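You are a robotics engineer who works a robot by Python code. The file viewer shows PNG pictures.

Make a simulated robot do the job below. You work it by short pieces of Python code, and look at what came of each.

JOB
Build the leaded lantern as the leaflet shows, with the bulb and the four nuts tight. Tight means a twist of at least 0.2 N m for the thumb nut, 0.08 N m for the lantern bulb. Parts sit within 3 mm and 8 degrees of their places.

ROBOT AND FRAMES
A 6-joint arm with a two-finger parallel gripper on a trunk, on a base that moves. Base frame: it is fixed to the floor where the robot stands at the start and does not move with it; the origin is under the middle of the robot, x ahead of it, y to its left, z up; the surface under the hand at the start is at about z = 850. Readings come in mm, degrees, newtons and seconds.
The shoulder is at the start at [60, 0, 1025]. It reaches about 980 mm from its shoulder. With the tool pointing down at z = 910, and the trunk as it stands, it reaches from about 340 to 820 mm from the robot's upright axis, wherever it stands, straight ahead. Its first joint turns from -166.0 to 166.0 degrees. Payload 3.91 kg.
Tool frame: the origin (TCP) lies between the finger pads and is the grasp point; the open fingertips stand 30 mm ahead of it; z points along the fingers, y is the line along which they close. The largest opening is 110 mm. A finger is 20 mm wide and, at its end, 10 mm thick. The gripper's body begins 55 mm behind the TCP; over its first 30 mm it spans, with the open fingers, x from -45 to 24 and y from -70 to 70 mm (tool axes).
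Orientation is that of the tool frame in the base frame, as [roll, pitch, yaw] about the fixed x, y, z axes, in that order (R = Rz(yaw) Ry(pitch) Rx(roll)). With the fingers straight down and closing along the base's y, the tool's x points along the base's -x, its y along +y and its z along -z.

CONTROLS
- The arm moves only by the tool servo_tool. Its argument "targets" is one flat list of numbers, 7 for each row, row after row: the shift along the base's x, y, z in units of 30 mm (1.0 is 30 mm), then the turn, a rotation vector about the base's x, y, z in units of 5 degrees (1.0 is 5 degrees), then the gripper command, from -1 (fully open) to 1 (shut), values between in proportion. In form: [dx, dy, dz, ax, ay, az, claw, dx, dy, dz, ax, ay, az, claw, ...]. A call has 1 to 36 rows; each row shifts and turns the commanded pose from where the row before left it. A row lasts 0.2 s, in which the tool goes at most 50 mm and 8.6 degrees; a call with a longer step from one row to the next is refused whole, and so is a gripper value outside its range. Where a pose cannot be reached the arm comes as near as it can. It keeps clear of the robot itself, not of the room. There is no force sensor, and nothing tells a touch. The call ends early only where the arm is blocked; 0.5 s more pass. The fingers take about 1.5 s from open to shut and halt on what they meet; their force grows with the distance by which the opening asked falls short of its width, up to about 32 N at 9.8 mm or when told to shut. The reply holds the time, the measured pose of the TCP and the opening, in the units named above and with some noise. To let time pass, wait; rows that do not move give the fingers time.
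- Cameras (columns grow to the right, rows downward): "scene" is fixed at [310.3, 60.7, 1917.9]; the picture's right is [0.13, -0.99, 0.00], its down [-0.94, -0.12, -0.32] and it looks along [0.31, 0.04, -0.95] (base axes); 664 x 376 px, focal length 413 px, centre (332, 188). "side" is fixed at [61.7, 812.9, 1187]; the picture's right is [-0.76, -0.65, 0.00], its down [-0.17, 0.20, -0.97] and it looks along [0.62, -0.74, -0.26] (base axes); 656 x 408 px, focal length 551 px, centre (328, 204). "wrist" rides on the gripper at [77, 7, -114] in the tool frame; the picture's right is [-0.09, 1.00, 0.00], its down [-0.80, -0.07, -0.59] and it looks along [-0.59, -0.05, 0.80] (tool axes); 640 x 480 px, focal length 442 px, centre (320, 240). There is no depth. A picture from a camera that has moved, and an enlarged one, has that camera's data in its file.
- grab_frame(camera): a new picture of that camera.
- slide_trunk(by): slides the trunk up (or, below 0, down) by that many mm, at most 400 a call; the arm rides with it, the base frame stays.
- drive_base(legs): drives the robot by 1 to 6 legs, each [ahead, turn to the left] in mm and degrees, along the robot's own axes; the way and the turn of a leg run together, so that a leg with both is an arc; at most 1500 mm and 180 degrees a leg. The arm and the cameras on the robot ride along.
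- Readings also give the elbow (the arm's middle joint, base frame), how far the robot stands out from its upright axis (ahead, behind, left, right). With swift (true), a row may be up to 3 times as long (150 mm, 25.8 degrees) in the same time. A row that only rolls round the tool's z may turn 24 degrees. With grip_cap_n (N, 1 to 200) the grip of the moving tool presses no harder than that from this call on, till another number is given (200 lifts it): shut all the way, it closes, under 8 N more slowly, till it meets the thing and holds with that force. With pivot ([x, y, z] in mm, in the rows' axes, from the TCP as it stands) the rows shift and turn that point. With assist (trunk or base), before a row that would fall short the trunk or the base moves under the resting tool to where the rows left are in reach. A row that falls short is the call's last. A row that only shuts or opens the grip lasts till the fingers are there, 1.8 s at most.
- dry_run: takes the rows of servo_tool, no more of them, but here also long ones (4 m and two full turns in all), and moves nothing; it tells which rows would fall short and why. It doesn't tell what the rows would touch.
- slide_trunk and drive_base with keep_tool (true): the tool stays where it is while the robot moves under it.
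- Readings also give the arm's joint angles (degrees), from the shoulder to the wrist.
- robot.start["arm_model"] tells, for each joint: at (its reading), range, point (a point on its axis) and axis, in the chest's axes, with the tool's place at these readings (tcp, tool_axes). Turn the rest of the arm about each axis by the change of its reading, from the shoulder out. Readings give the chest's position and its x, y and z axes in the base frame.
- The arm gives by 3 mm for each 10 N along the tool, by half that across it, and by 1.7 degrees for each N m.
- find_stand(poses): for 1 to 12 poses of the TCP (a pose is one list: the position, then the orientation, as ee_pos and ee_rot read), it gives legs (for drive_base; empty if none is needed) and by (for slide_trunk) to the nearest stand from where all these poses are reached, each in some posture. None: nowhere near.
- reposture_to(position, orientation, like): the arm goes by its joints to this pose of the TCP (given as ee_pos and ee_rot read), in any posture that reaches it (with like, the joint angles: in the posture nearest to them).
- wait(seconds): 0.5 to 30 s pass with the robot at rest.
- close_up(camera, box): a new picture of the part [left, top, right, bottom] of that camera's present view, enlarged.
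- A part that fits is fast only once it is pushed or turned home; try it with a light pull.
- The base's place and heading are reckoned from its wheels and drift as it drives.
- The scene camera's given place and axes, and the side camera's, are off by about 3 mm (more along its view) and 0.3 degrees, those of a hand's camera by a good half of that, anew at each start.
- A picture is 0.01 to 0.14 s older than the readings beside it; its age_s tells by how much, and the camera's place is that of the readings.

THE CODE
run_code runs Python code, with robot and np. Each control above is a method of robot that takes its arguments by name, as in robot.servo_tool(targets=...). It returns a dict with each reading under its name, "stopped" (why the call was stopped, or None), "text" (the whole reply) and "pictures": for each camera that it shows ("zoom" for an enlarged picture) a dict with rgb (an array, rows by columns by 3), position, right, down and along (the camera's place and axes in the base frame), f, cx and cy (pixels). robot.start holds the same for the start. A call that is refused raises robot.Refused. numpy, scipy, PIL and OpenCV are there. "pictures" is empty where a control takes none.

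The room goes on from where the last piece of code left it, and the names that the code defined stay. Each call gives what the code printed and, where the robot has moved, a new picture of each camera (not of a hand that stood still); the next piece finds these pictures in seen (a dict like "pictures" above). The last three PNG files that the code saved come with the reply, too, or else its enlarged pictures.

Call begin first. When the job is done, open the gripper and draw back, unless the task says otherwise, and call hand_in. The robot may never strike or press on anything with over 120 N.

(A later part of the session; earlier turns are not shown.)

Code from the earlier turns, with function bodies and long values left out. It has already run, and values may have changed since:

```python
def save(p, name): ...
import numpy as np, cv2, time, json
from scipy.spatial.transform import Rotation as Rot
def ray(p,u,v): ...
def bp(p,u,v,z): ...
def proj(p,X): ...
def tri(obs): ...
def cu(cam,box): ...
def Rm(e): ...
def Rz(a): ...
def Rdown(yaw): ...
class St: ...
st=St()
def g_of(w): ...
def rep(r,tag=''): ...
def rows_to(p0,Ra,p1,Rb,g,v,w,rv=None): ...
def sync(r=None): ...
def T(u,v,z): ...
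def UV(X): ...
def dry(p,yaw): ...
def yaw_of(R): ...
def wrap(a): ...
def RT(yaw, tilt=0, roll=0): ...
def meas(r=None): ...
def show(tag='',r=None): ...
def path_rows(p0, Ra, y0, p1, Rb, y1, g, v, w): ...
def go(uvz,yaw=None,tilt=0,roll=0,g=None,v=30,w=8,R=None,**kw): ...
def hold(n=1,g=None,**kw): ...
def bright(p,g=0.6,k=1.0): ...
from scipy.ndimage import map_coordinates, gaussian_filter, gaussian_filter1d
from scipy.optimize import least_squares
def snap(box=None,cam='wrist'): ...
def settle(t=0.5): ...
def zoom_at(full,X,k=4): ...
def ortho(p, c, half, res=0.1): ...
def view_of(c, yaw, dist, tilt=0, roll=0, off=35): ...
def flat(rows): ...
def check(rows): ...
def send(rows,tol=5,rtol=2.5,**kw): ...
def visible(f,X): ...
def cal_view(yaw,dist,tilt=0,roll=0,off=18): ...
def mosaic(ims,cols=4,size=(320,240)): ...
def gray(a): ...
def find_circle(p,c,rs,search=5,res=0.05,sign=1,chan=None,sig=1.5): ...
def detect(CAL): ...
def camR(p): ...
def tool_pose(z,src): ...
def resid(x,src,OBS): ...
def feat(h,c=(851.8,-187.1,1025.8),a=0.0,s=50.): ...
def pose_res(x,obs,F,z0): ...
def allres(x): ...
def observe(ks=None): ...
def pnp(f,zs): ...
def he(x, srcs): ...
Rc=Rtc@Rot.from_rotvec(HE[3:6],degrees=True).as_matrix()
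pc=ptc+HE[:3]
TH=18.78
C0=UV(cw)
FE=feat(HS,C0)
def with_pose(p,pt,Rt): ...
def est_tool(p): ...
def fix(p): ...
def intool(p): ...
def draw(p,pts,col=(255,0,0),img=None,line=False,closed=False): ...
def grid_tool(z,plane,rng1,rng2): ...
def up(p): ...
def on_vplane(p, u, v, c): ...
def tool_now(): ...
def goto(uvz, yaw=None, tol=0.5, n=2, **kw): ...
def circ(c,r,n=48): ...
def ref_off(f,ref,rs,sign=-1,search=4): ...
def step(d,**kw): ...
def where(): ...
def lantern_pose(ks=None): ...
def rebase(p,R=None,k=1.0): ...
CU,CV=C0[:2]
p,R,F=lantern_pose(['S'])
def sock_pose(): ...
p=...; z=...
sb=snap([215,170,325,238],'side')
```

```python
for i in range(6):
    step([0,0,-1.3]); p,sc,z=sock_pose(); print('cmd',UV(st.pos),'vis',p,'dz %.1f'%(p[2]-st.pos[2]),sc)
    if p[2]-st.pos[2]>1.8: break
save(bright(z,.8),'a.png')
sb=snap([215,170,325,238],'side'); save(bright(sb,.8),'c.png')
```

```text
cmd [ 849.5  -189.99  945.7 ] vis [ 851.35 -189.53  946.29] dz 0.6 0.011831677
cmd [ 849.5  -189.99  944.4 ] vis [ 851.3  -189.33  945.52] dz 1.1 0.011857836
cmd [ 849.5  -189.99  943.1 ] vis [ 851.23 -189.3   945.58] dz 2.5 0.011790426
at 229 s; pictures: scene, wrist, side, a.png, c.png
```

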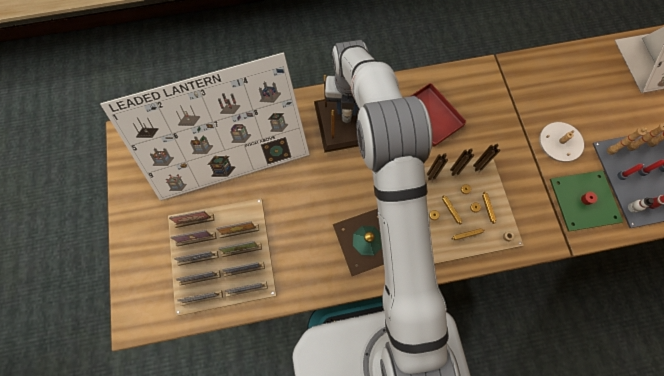

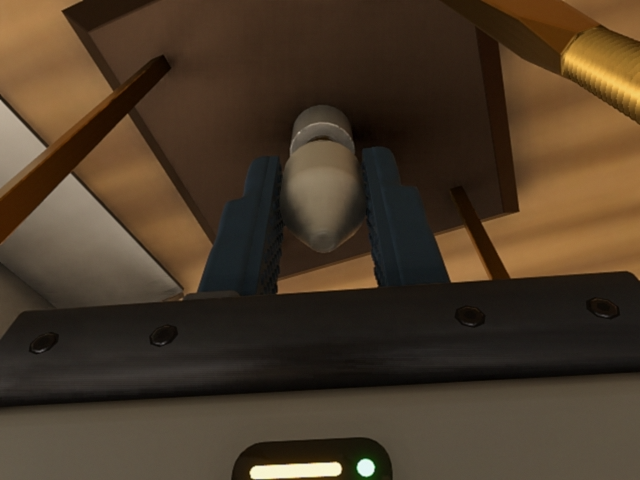

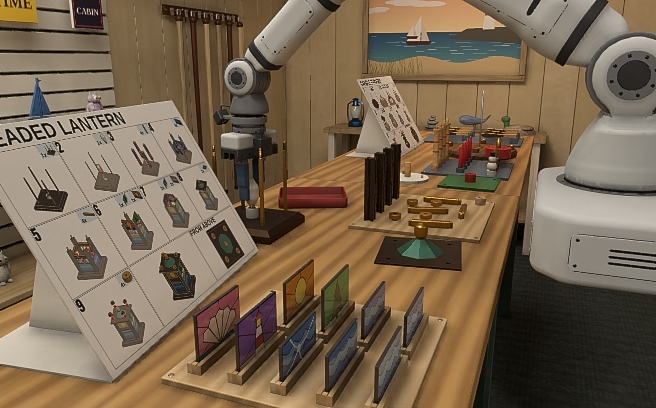

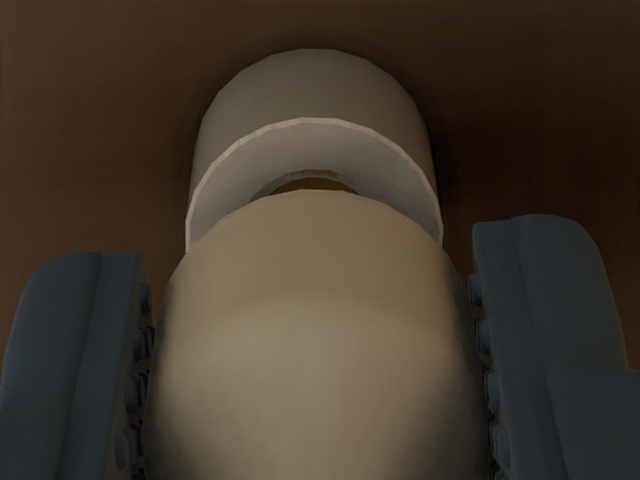

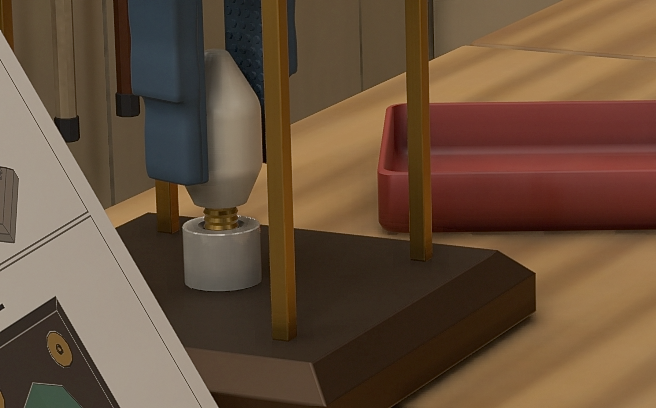

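```python
def twist(da,dz=0,w=6,**kw):
    n=int(np.ceil(abs(da)/w)); r=send([[0,0,dz/n/30,0,0,da/n/5,st.g]]*n,**kw); st.yaw+=da; return r
def lag():
    f=snap(); p,R=est_tool(f); return UV(Rot.from_matrix(R@st.R.T).as_rotvec(degrees=True))
step([0,0,0.6])
for da in (-10,-20,-30,-45,-45):
    twist(da,da/360*2.5,w=4); p,sc,z=sock_pose(); print('yaw %.0f'%st.yaw,'cmd',UV(st.pos),'vis',p,'dz %.1f'%(p[2]-st.pos[2]),'lag',lag())
save(bright(z,.8),'a.png')
sb=snap([215,170,325,238],'side'); save(bright(sb,.8),'c.png')
```

```text
yaw 155 cmd [ 849.5  -189.99  943.63] vis [ 851.2  -189.32  945.41] dz 1.8 lag [-0.03  0.09  0.13]
yaw 135 cmd [ 849.5  -189.99  943.49] vis [ 851.13 -189.26  944.73] dz 1.2 lag [ 0.01  0.12 -0.14]
yaw 105 cmd [ 849.5  -189.99  943.28] vis [ 850.99 -189.73  944.93] dz 1.6 lag [ 0.21 -0.23 -0.08]
yaw 60 cmd [ 849.5  -189.99  942.97] vis [ 850.68 -189.45  944.5 ] dz 1.5 lag [-0.23 -0.31 -0.  ]
yaw 15 cmd [ 849.5  -189.99  942.66] vis [ 850.61 -189.6   944.61] dz 2.0 lag [-0.2  -0.03 -0.26]
at 242 s; pictures: scene, wrist, side, a.png, c.png
```

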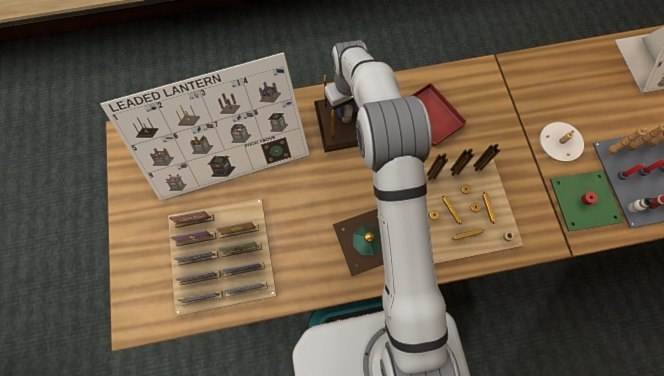

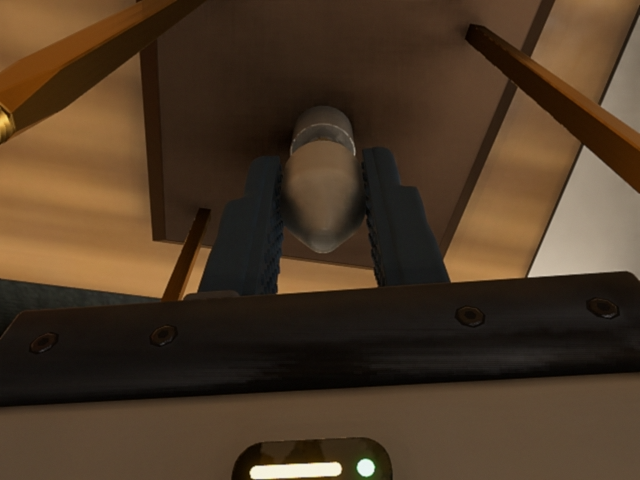

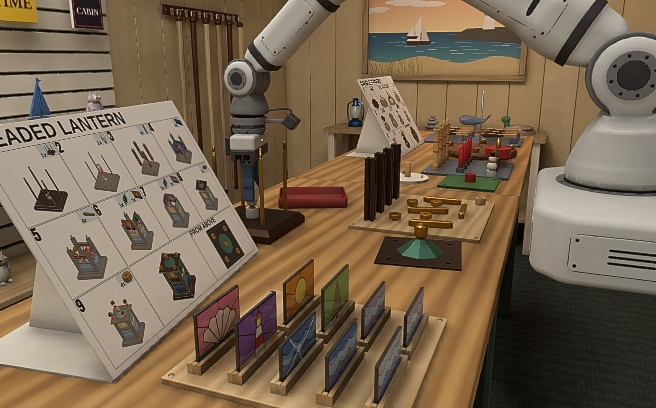

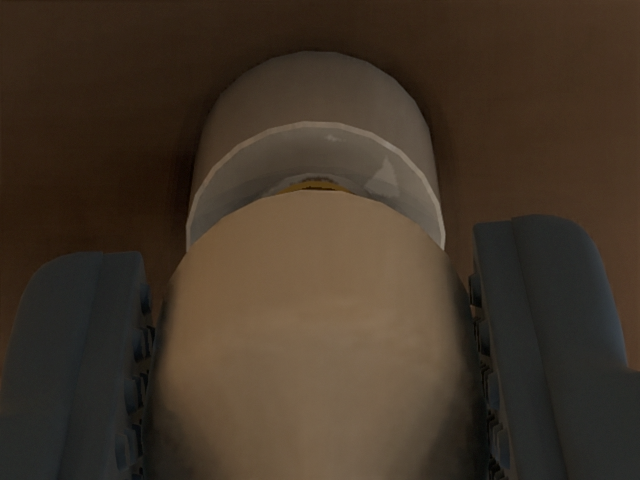

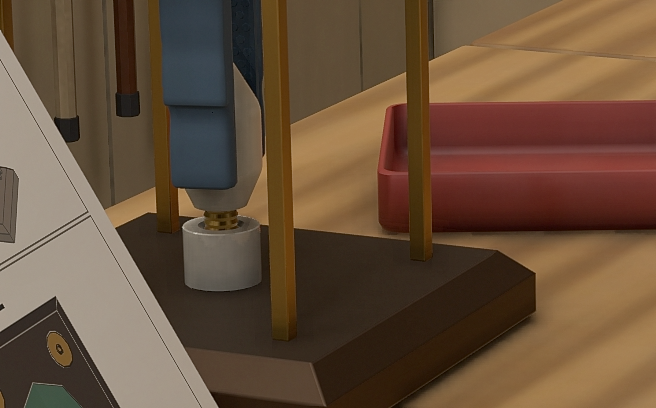

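```python
for da in (-45,-40):
    twist(da,da/360*2.5,w=5); p,sc,z=sock_pose(); print('yaw %.0f'%st.yaw,'cmd',UV(st.pos),'vis',p,'dz %.1f'%(p[2]-st.pos[2]),'lag',lag())
sb=snap([140,70,340,250],'side'); save(bright(sb,.8),'c.png')
sb=snap([250,30,410,160],'scene'); save(bright(sb,.8),'b.png')
```

```text
yaw -30 cmd [ 849.5  -189.99  942.35] vis [ 850.72 -189.44  944.02] dz 1.7 lag [-0.05  0.25 -0.47]
yaw -70 cmd [ 849.5  -189.99  942.07] vis [ 850.98 -189.82  942.4 ] dz 0.3 lag [ 0.16  0.31 -0.36]
at 247 s; pictures: scene, wrist, side, c.png, b.png
```

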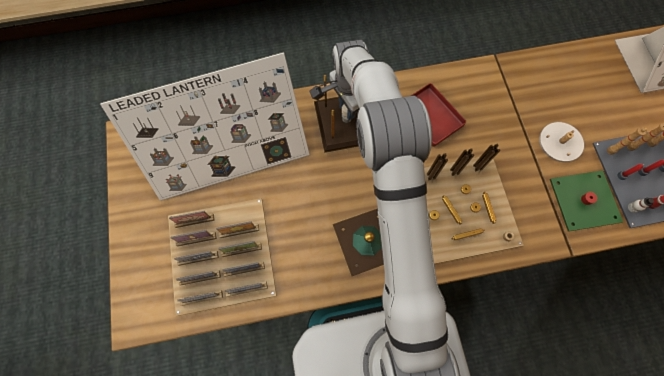

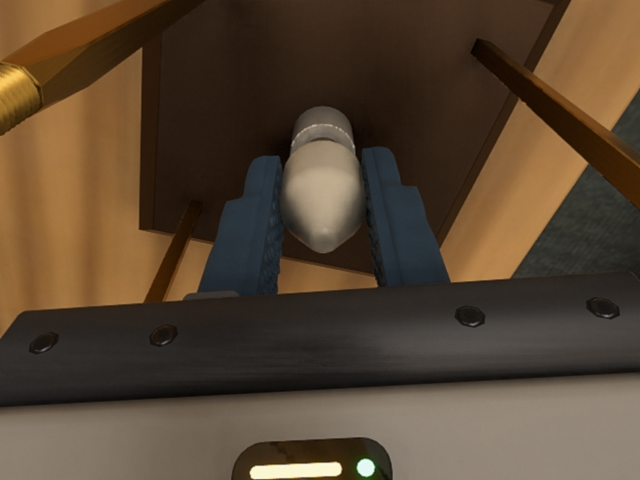

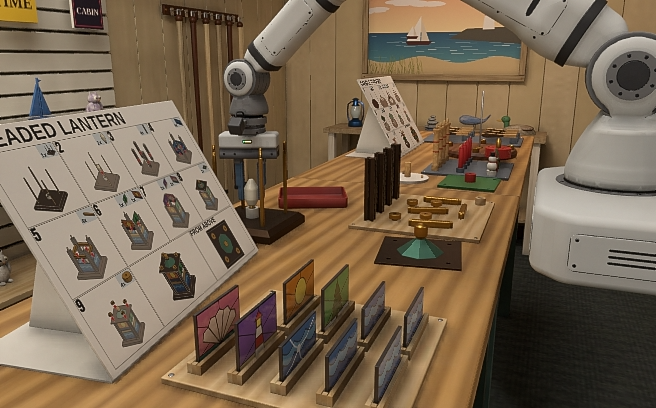

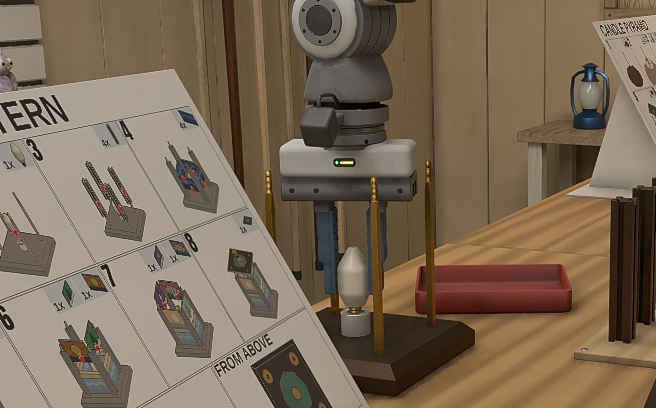

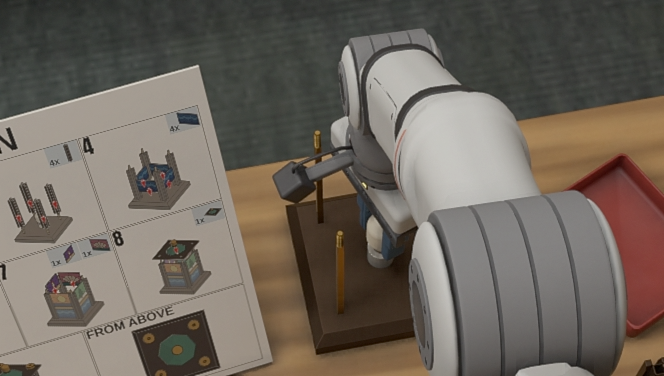

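```python
for da in (-45,-50):
    twist(da,da/360*2.5,w=6); p,sc,z=sock_pose(); print('yaw %.0f'%st.yaw,'cmd',UV(st.pos),'vis',p,'dz %.1f'%(p[2]-st.pos[2]),'lag',lag())
step([0,0,4]); p,sc,z=sock_pose(); print('pull: cmd',UV(st.pos),'vis',p,'dz %.1f'%(p[2]-st.pos[2]))
step([0,0,-2.3]); p,sc,z=sock_pose(); print('rest: cmd',UV(st.pos),'vis',p,'dz %.1f'%(p[2]-st.pos[2]))
hold(1,g=g_of(40)); hold(2); show()
twist(330,0,w=15); p,sc,z=sock_pose(); print('back: cmd',UV(st.pos),'vis',p,'dz %.1f'%(p[2]-st.pos[2]),lag())
save(bright(z,.8),'a.png')
sb=snap([215,170,325,238],'side'); save(bright(sb,.8),'c.png')
```

```text
yaw -115 cmd [ 849.5  -189.99  941.76] vis [ 850.93 -189.37  943.15] dz 1.4 lag [ 0.23  0.27 -0.18]
yaw -165 cmd [ 849.5  -189.99  941.41] vis [ 851.04 -189.45  942.68] dz 1.3 lag [ 0.3   0.19 -0.09]
pull: cmd [ 849.5  -189.99  945.41] vis [ 850.93 -189.43  942.89] dz -2.5
rest: cmd [ 849.5  -189.99  943.11] vis [ 850.9  -189.44  942.99] dz -0.1
 t=255 uvz [ 851.02 -188.51  944.7 ] yaw -165.08 | m-c [1.52 1.48 1.59] [ 0.29  0.08 -0.08] | w 39.5 J7 163.0 
back: cmd [ 849.5  -189.99  943.11] vis [ 850.24 -190.06  945.39] dz 2.3 [ 0.15  0.18 -0.28]
at 261 s; pictures: scene, wrist, side, a.png, c.png
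```

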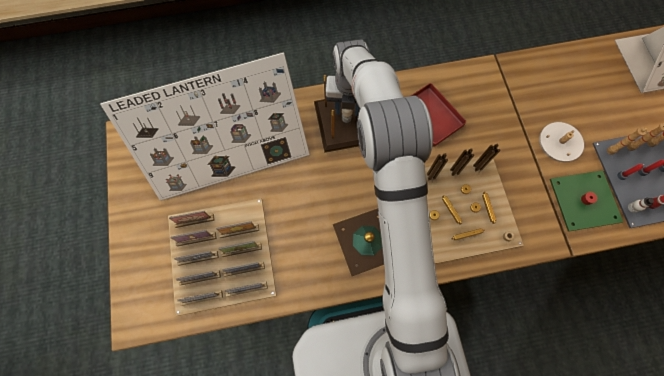

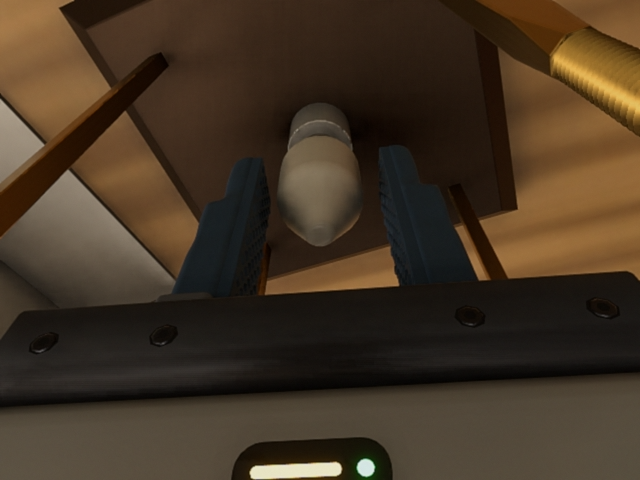

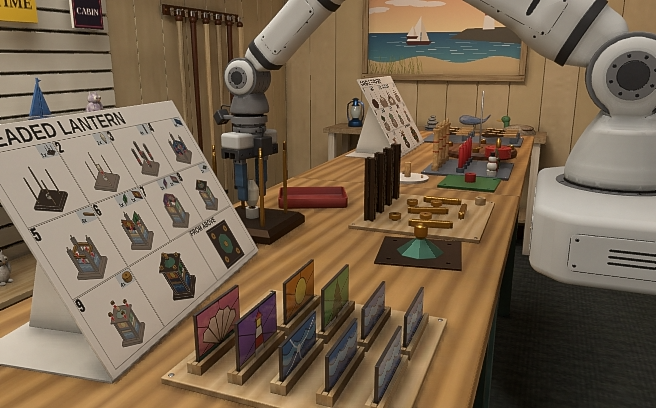

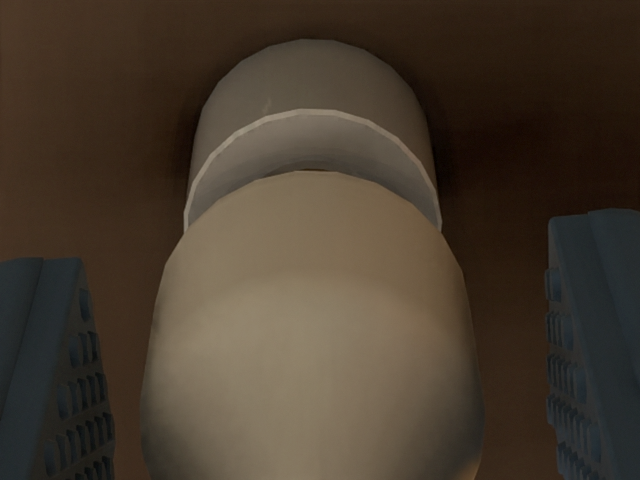

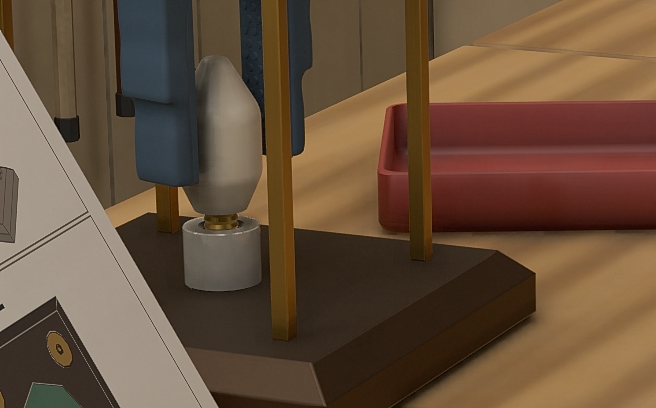

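```python
def sample(p,X):
    uv=proj(p,X); g=p['rgb'].astype(np.float32)
    return np.stack([map_coordinates(g[...,c],[uv[...,1]-0.5,uv[...,0]-0.5],order=1,mode='nearest') for c in range(3)],-1)
def arc_edge(p,c,r,angs,span=1.5,res=0.02):
    # p in the frame in which c is given; circle in the plane z=c[2]
    s=np.arange(-span,span,res); A=np.radians(angs)[:,None]; rr=r+s[None,:]
    X=np.stack([c[0]+rr*np.cos(A),c[1]+rr*np.sin(A),np.full(rr.shape+(),c[2])+0*A],-1)
    I=np.log(sample(p,X)+15); G=np.linalg.norm(gaussian_filter1d(gaussian_filter1d(I,4,axis=1,order=1),1,axis=0),axis=-1)
    j=G.argmax(1); return r+s[j],G.max(1)
def facet(p,zz,r=14.6,N=24,a=55,span=1.5):
    q=intool(p); angs=np.arange(-a,a+.1,0.5); rr,w=arc_edge(q,[0,0,zz],r,angs,span); A=np.radians(angs)
    M=np.c_[np.ones_like(A),np.cos(A),np.sin(A),np.cos(2*A),np.sin(2*A),np.cos(N*A),np.sin(N*A)]
    s=least_squares(lambda x:M@x-rr,np.r_[np.median(rr),np.zeros(6)],loss='cauchy',f_scale=0.03).x
    return round(np.degrees(np.arctan2(s[6],s[5]))/N,2),round(float(np.hypot(s[5],s[6])),3),round(float(s[0]+s[1]+s[3]),2)
BOXB=[268,105,375,185]
step([0.5,0.5,-2]); p,sc,z=sock_pose(); print(p,UV(st.pos))
hold(1,g=1.0,grip_cap_n=8); hold(4); p,sc,z=sock_pose(); print(p,UV(st.pos)); show()
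zb_=snap(BOXB); print([facet(zb_,27.5,N=N) for N in (16,18,20,24,32)])
for da in (-52,-52,-52,-52,-52,-70):
    twist(da,da/360*2.5,w=8); p,sc,z=sock_pose(); zb_=snap(BOXB); print('yaw %.0f'%st.yaw,'cmd',UV(st.pos),'vis',p,'dz %.1f'%(p[2]-st.pos[2]),'lag',lag(),facet(zb_,27.5))
save(bright(zb_,.8),'a.png')
sb=snap([215,170,325,238],'side'); save(bright(sb,.8),'c.png')
```

```text
[ 850.92 -189.81  943.8 ] [ 850.   -189.49  941.11]
[ 851.61 -189.59  944.95] [ 850.   -189.49  941.11]
 t=264 uvz [ 852.38 -188.55  945.1 ] yaw 164.72 | m-c [2.38 0.94 3.99] [ 0.12  0.07 -0.28] | w 27.8 J7 -166.6 
[(np.float64(0.43), 0.004, 15.2), (np.float64(-5.33), 0.004, 15.2), (np.float64(7.18), 0.015, 15.19), (np.float64(0.55), 0.019, 15.2), (np.float64(-3.55), 0.005, 15.2)]
yaw 113 cmd [ 850.   -189.49  940.75] vis [ 851.22 -189.75  944.06] dz 3.3 lag [-0.06 -0.03 -0.32] (np.float64(0.24), 0.015, 15.18)
yaw 61 cmd [ 850.   -189.49  940.39] vis [ 850.95 -189.34  943.11] dz 2.7 lag [-0.35 -0.12 -0.17] (np.float64(2.06), 0.024, 15.21)
yaw 9 cmd [ 850.   -189.49  940.03] vis [ 850.68 -189.59  942.72] dz 2.7 lag [-0.07  0.   -0.25] (np.float64(0.53), 0.025, 15.21)
yaw -43 cmd [ 850.   -189.49  939.66] vis [ 850.66 -189.14  942.77] dz 3.1 lag [-0.1   0.19 -0.17] (np.float64(0.44), 0.024, 15.18)
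yaw -95 cmd [ 850.   -189.49  939.3 ] vis [ 851.01 -188.9   942.44] dz 3.1 lag [-0.04  0.32 -0.21] (np.float64(-0.12), 0.021, 15.18)
yaw -165 cmd [ 850.   -189.49  938.82] vis [ 851.31 -189.26  941.86] dz 3.0 lag [ 0.3   0.09 -0.24] (np.float64(-0.49), 0.024, 15.18)
at 278 s; pictures: scene, wrist, side, a.png, c.png
```

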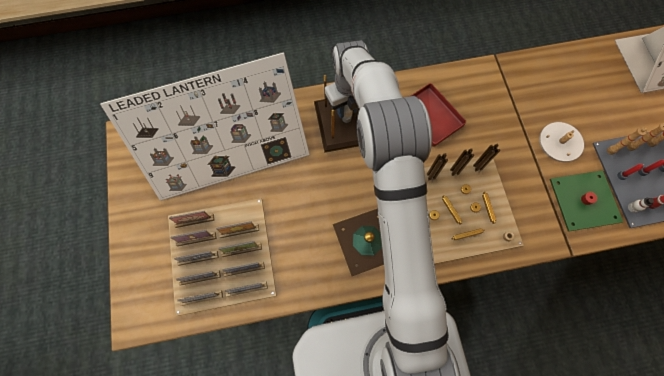

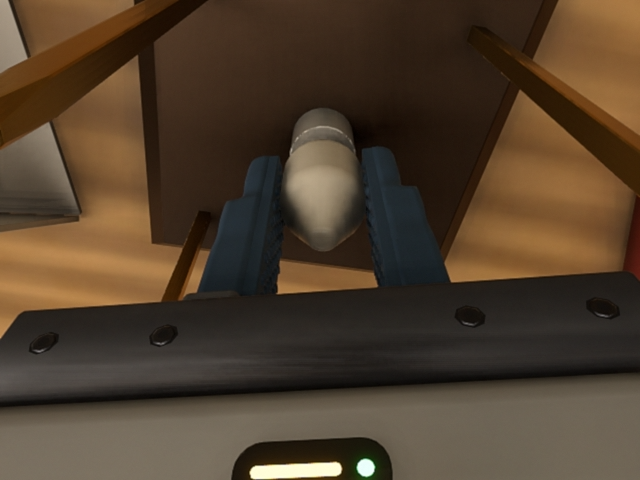

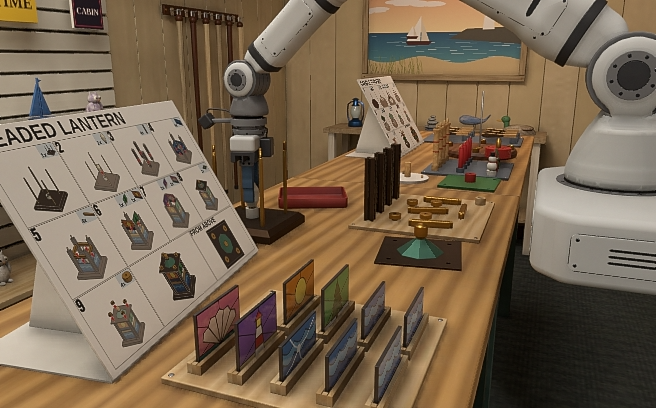

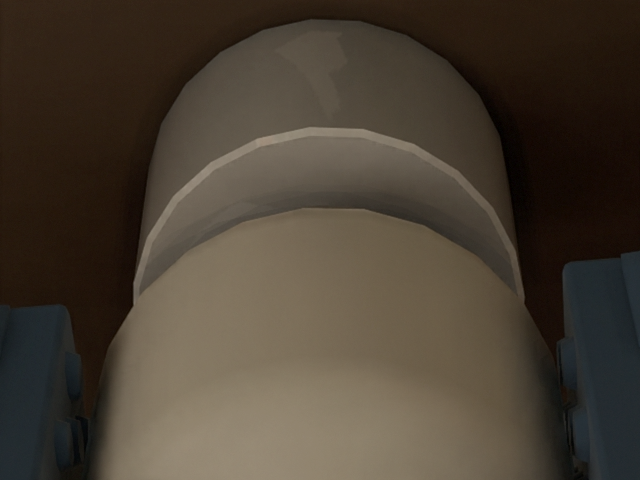

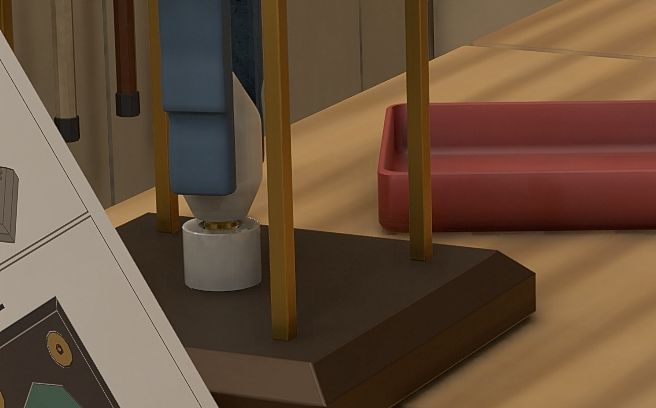

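```python
print([(N,)+facet(zb_,29,N=N,a=50,span=1.2) for N in (18,20,22,24,26,28)])
rr,w=arc_edge(intool(zb_),[0,0,29],14.6,np.arange(-50,50.1,2),1.2); print(rr)
hold(1,g=g_of(40)); hold(2); twist(330,0,w=15); p,sc,z=sock_pose(); print('back: cmd',UV(st.pos),'vis',p,lag())
rebase(p)
go([CU,CV,941],165); p,sc,z=sock_pose(); print(p)
hold(1,g=1.0,grip_cap_n=8); hold(4); p,sc,z=sock_pose(); print(p,UV(st.pos)); show()
save(bright(snap(BOXB),.8),'a.png')
```

```text
[(18, np.float64(9.18), 0.009, 14.52), (20, np.float64(7.64), 0.023, 14.52), (22, np.float64(-1.2), 0.01, 14.52), (24, np.float64(-0.65), 0.042, 14.53), (26, np.float64(-0.12), 0.046, 14.53), (28, np.float64(0.24), 0.026, 14.53)]
[14.14 14.22 14.24 15.02 15.28 15.5  14.14 14.16 14.18 14.24 14.3  14.32 14.32 14.3  14.32 14.34 14.38 14.44 14.46 14.46 14.44 14.44 14.46 14.5  14.54 14.56
 14.56 14.54 14.52 14.54 14.56 14.6  14.62 14.58 14.56 14.54 14.52 14.54 14.56 14.58 14.56 14.52 14.48 14.48 14.48 14.5  14.5  14.5  14.46 14.42 14.4 ]
back: cmd [ 850.   -189.49  938.82] vis [ 852.17 -189.05  938.86] [ 0.16  0.15 -0.39]
[ 851.41 -189.99  942.03]
[ 851.19 -189.47  941.98] [ 850.93 -189.38  941.  ]
 t=288 uvz [ 850.95 -189.01  942.1 ] yaw 164.62 | m-c [0.02 0.37 1.1 ] [ 0.18  0.26 -0.38] | w 27.9 J7 -166.8
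at 288 s; pictures: scene, wrist, side, a.png
```

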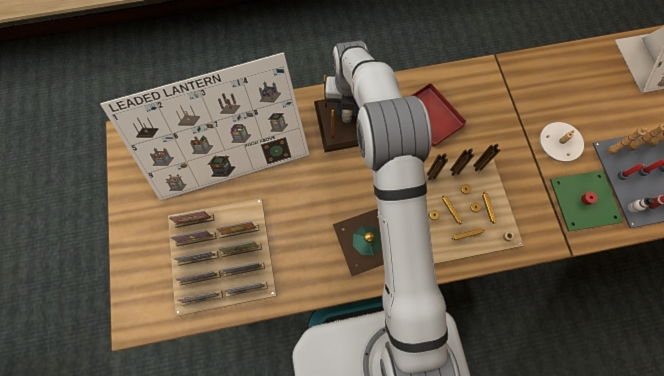

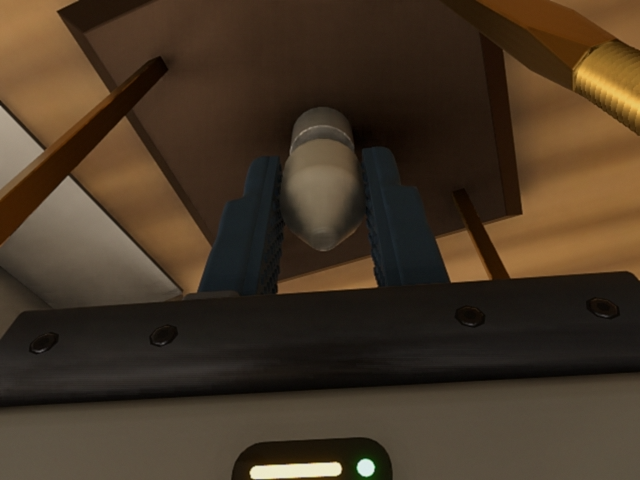

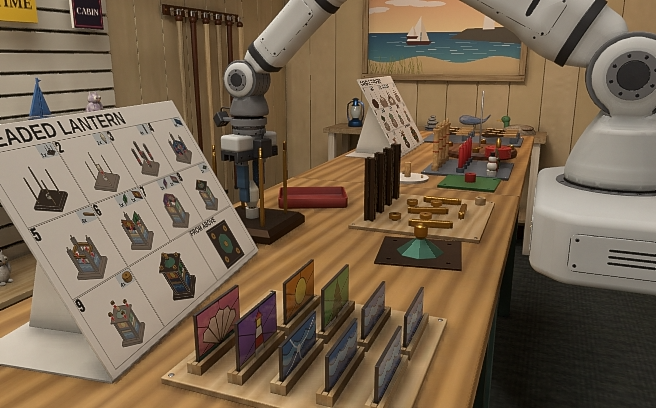

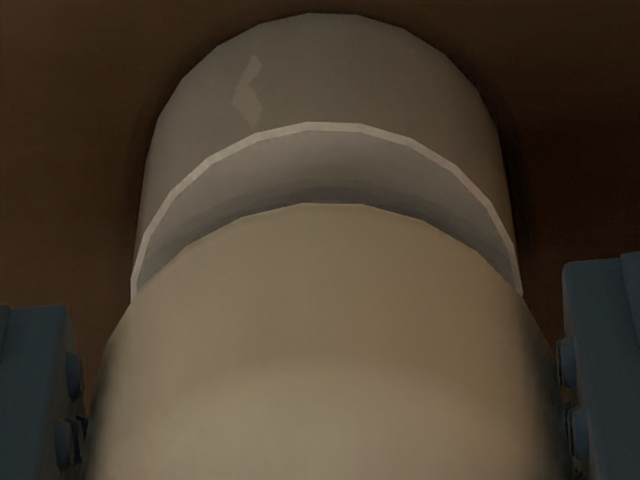

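```python
def bstat():
    p,sc,z=sock_pose(); zb_=snap(BOXB); fc=facet(zb_,29.7,a=33,span=0.9)
    print('yaw %.1f'%st.yaw,'vis',p,'dz %.1f'%(p[2]-st.pos[2]),'lag',lag(),'facet',float(fc[0]),fc[1:]); return fc[0],zb_
ph0,zb_=bstat()
for i in range(8):
    twist(-37.5,-37.5/360*2.5,w=6); ph,zb_=bstat()
    if abs((ph-ph0+7.5)%15-7.5)>2.5: print('slip'); break
save(bright(zb_,.8),'a.png')
sb=snap([215,170,325,238],'side'); save(bright(sb,.8),'c.png')
```

```text
yaw 165.0 vis [ 851.19 -189.47  941.98] dz 1.0 lag [ 0.25  0.23 -0.4 ] facet -0.55 (0.043, 14.54)
yaw 127.5 vis [ 851.01 -189.54  942.05] dz 1.3 lag [ 0.16 -0.15 -0.44] facet -0.29 (0.041, 14.55)
yaw 90.0 vis [ 850.97 -189.14  941.13] dz 0.6 lag [-0.05 -0.24 -0.15] facet -0.21 (0.039, 14.57)
yaw 52.5 vis [ 851.07 -189.14  940.75] dz 0.5 lag [-0.22 -0.22 -0.27] facet -0.15 (0.043, 14.6)
yaw 15.0 vis [ 850.86 -189.49  940.7 ] dz 0.7 lag [-0.08 -0.34 -0.43] facet 0.11 (0.044, 14.59)
yaw -22.5 vis [ 851.05 -189.59  940.38] dz 0.7 lag [-0.01  0.11 -0.44] facet -0.07 (0.041, 14.62)
yaw -60.0 vis [ 851.05 -189.7   939.84] dz 0.4 lag [-0.08  0.25 -0.47] facet -0.17 (0.038, 14.68)
yaw -97.5 vis [ 850.86 -189.6   939.81] dz 0.6 lag [ 0.03  0.27 -0.4 ] facet -0.26 (0.043, 14.69)
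yaw -135.0 vis [ 850.73 -189.39  939.97] dz 1.1 lag [ 0.01  0.06 -0.39] facet -0.53 (0.037, 14.8)
at 307 s; pictures: scene, wrist, side, a.png, c.png
```

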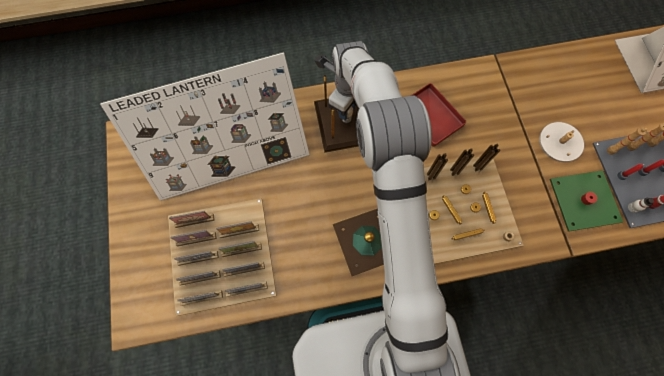

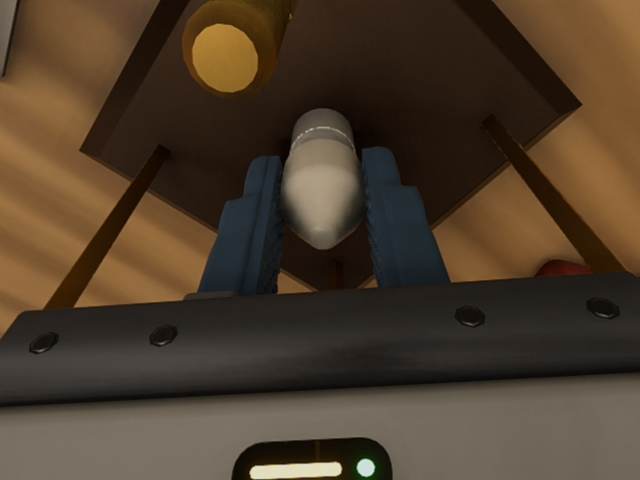

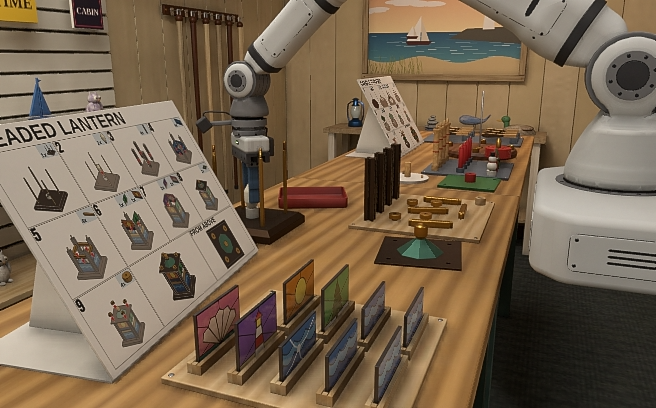

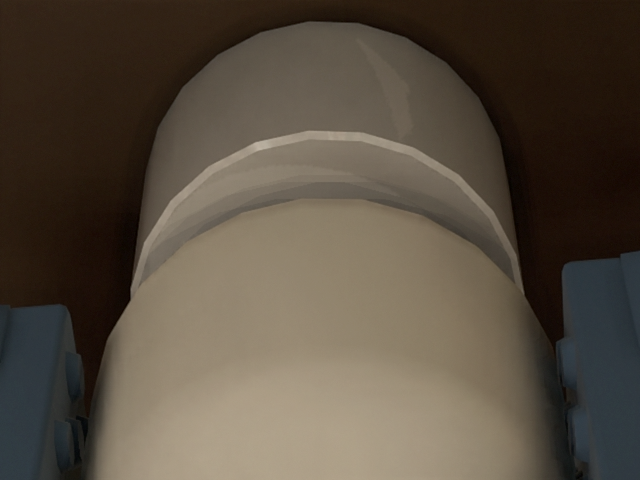

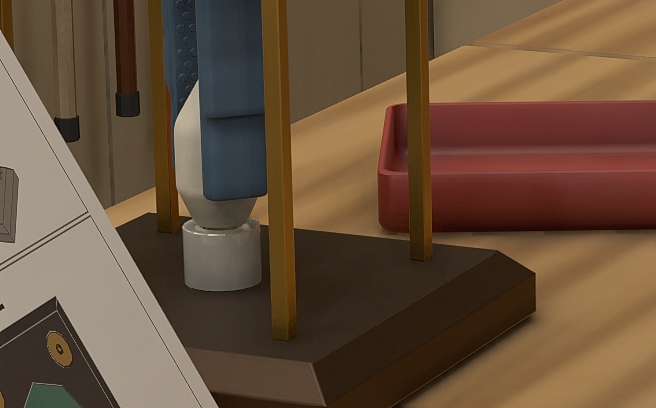

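```python
hold(1,g=g_of(40)); hold(2); twist(240,0,w=15); p,sc,z=sock_pose(); print('back: cmd',UV(st.pos),'vis',p,lag())
rebase(p,k=0.7); go([CU,CV,940.5],105); p,sc,z=sock_pose(); print(p)
hold(1,g=1.0,grip_cap_n=8); hold(4)
ph0,zb_=bstat()
for i in range(10):
    twist(-20,-20/360*2.5,w=4); ph,zb_=bstat()
    if abs((ph-ph0+7.5)%15-7.5)>1.5: print('slip'); break
save(bright(zb_,.8),'a.png')
sb=snap([215,170,325,238],'side'); save(bright(sb,.8),'c.png')
```

```text
back: cmd [ 850.93 -189.38  938.92] vis [ 850.09 -189.12  941.51] [ 0.05  0.1  -0.6 ]
[ 850.24 -189.2   940.76]
yaw 105.0 vis [ 850.98 -189.6   942.13] dz 1.6 lag [-0.05 -0.18 -0.2 ] facet 0.11 (0.033, 15.33)
yaw 85.0 vis [ 850.96 -189.62  941.31] dz 0.9 lag [ 0.29 -0.21 -0.03] facet 0.21 (0.034, 15.28)
yaw 65.0 vis [ 850.89 -189.69  941.49] dz 1.3 lag [ 0.06 -0.17 -0.33] facet 0.36 (0.033, 15.26)
yaw 45.0 vis [ 850.66 -189.53  941.13] dz 1.0 lag [ 0.06 -0.41 -0.49] facet 0.17 (0.03, 15.24)
yaw 25.0 vis [ 850.62 -189.6   940.88] dz 0.9 lag [ 0.04 -0.47 -0.4 ] facet -0.04 (0.03, 15.19)
yaw 5.0 vis [ 850.79 -189.55  940.59] dz 0.8 lag [ 0.03 -0.05 -0.56] facet -0.26 (0.029, 15.17)
yaw -15.0 vis [ 850.38 -189.41  940.84] dz 1.2 lag [-0.1   0.3  -0.07] facet 6.15 (0.04, 14.76)
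slip
at 328 s; pictures: scene, wrist, side, a.png, c.png
```

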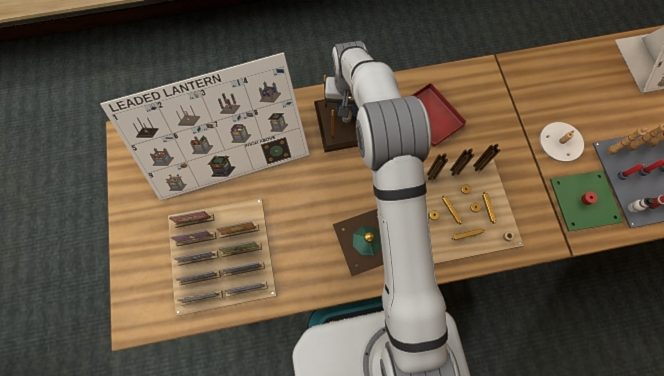

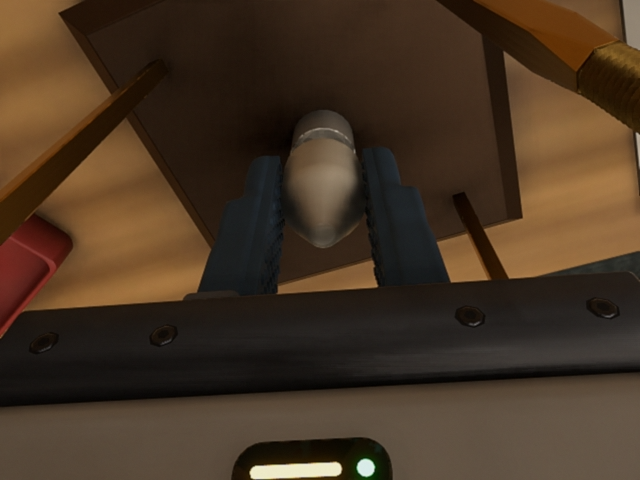

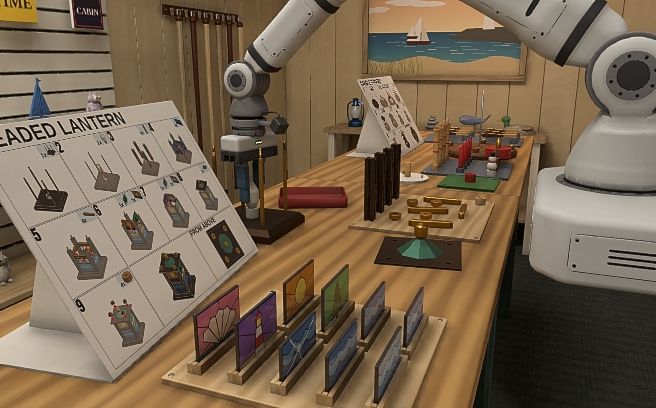

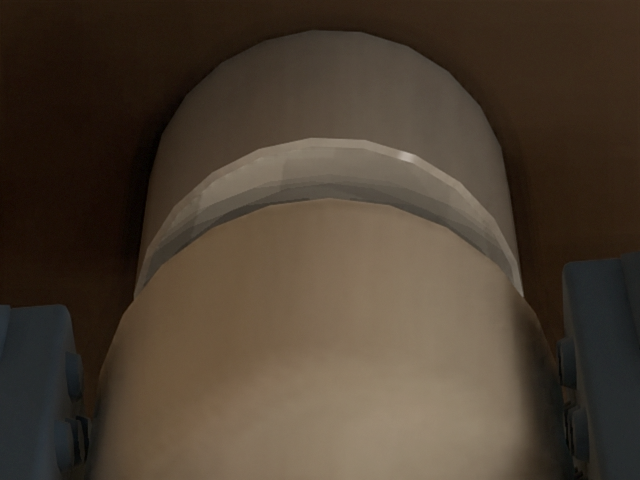

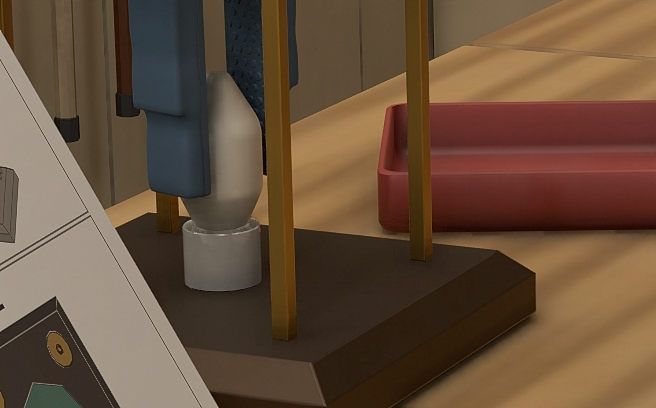

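```python
def rel_yaw(fa_,fb_,pts):
    # rotation of the view between two full wrist frames, from patches on the base plate
    A=[];B=[]
    for X in pts:
        qa=with_pose(fa_,*est_tool(fa_)); qb=with_pose(fb_,*est_tool(fa_))
        a=gray(ortho(qa,X,12,0.15)); b=gray(ortho(qb,X,12,0.15)); M=np.eye(2,3,dtype=np.float32)
        try: cc,M=cv2.findTransformECC(a,b,M,cv2.MOTION_TRANSLATION,(3,100,1e-6),None,5)
        except Exception as e: continue
        A.append(X[:2]); B.append(np.array(X[:2])-0.15*np.array([M[1,2],M[0,2]]))
    A=np.array(A);B=np.array(B);a=A-A.mean(0);b=B-B.mean(0)
    return -np.degrees(np.arctan2((a[:,0]*b[:,1]-a[:,1]*b[:,0]).sum(),(a*b).sum())),B-A
for i in range(4):
    twist(-5,0,w=2.5); ph,zb_=bstat()
f1=snap(); hold(1,g=g_of(40)); hold(2); settle(); f2=snap(); print('lag after release',lag())
F=fix(f1); pts=[X for X in [np.array([CU+a,CV+b,877.]) for a,b in ((50,50),(50,-50),(-50,50),(-50,-50),(80,80),(80,-80),(-80,80),(-80,-80))] if 25<proj(F,T(*X))[0]<615 and 20<proj(F,T(*X))[1]<260]
print(pts,rel_yaw(f1,f2,pts))
```

```text
yaw -20.0 vis [ 850.13 -189.34  941.32] dz 1.7 lag [ 0.04  0.14 -0.17] facet 3.82 (0.034, 14.82)
yaw -25.0 vis [ 850.37 -189.23  941.69] dz 2.0 lag [ 0.08  0.23 -0.1 ] facet -0.16 (0.033, 15.04)
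yaw -30.0 vis [ 850.22 -189.07  941.08] dz 1.4 lag [-0.23 -0.   -0.21] facet -5.54 (0.037, 14.84)
yaw -35.0 vis [ 850.75 -189.46  941.05] dz 1.4 lag [ 0.03 -0.04 -0.18] facet 6.85 (0.014, 15.39)
lag after release [ 0.04 -0.02 -0.15]
[array([ 900.93, -139.38,  877.  ]), array([ 800.93, -239.38,  877.  ]), array([ 930.93, -109.38,  877.  ]), array([ 770.93, -269.38,  877.  ])] (np.float64(-0.03676824346200709), array([[ 0.1 ,  0.98],
       [ 0.08,  0.5 ],
       [ 0.2 ,  0.95],
       [-0.02,  0.74]]))
at 335 s; pictures: scene, wrist, side, 987_zoom.png, 993_zoom.png, 994_zoom.png
```

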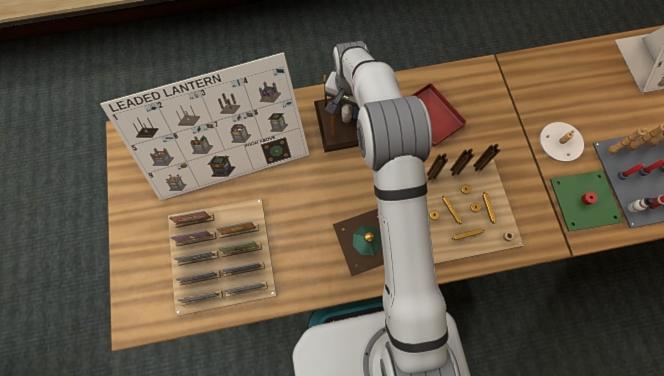

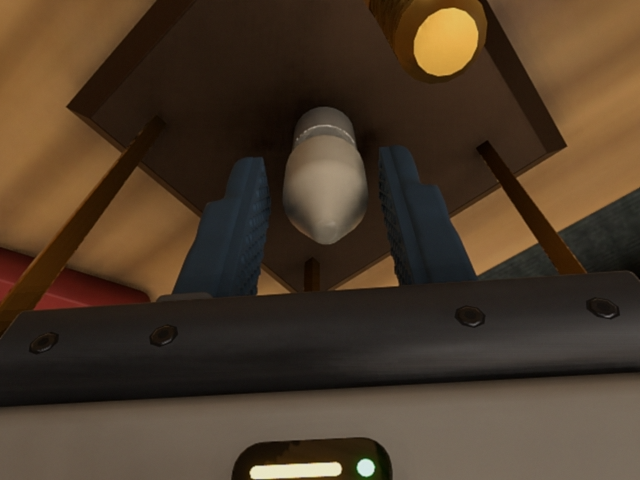

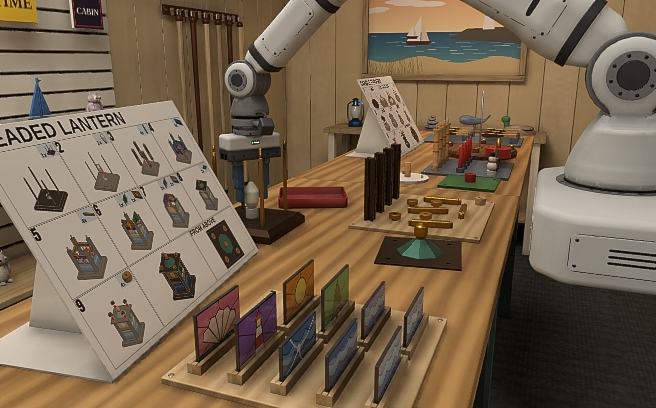

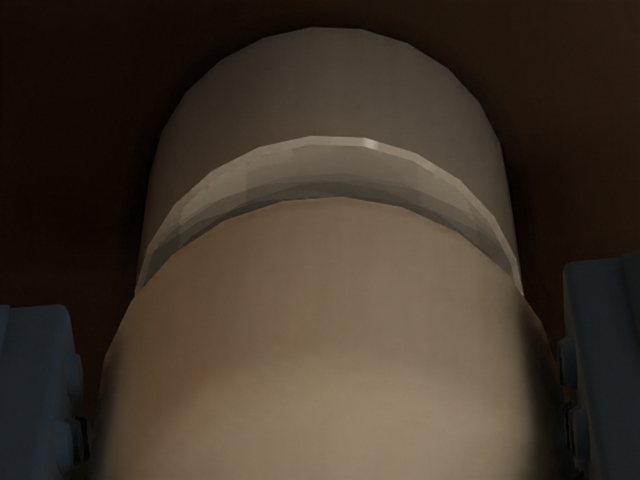

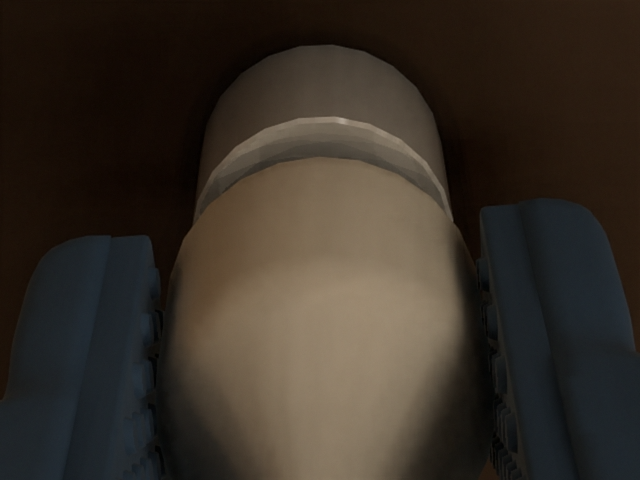

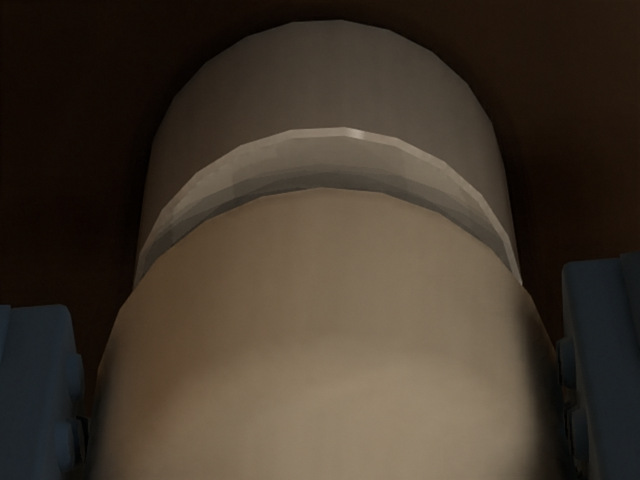

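```python
go([CU,CV,947],-35); p,sc,z=sock_pose(); rebase(p); print(p)
hold(1,g=1.0,grip_cap_n=8); hold(4); p,sc,z=sock_pose(); print('grip',p,UV(st.pos))
for i in range(6):
    r=step([0,0,-1.6],tol=9); z0=r['ee_pos'][2]; p,sc,z=sock_pose(); print('cmd %.1f'%st.pos[2],'reply %.1f'%z0,'later',p,'dz %.1f'%(p[2]-st.pos[2]))
    if p[2]<941: break
hold(1,g=g_of(40),tol=9); hold(2,tol=9); p,sc,z=sock_pose(); print('open',p,UV(st.pos))
```

```text
[ 850.48 -190.34  948.32]
grip [ 850.45 -189.39  948.9 ] [ 850.48 -190.34  948.32]
cmd 946.7 reply 948.3 later [ 850.31 -189.42  948.91] dz 2.2
cmd 945.1 reply 948.3 later [ 850.38 -189.41  948.89] dz 3.8
cmd 943.5 reply 948.3 later [ 850.55 -189.48  948.37] dz 4.9
cmd 941.9 reply 947.2 later [ 850.78 -189.62  946.88] dz 5.0
cmd 940.3 reply 947.6 later [ 850.33 -189.38  947.52] dz 7.2
cmd 938.7 reply 946.4 later [ 850.93 -189.85  944.84] dz 6.1
open [ 850.27 -190.38  939.55] [ 850.48 -190.34  938.72]
at 346 s; pictures: scene, wrist, side, 1037_zoom.png, 1042_zoom.png, 1047_zoom.png
```

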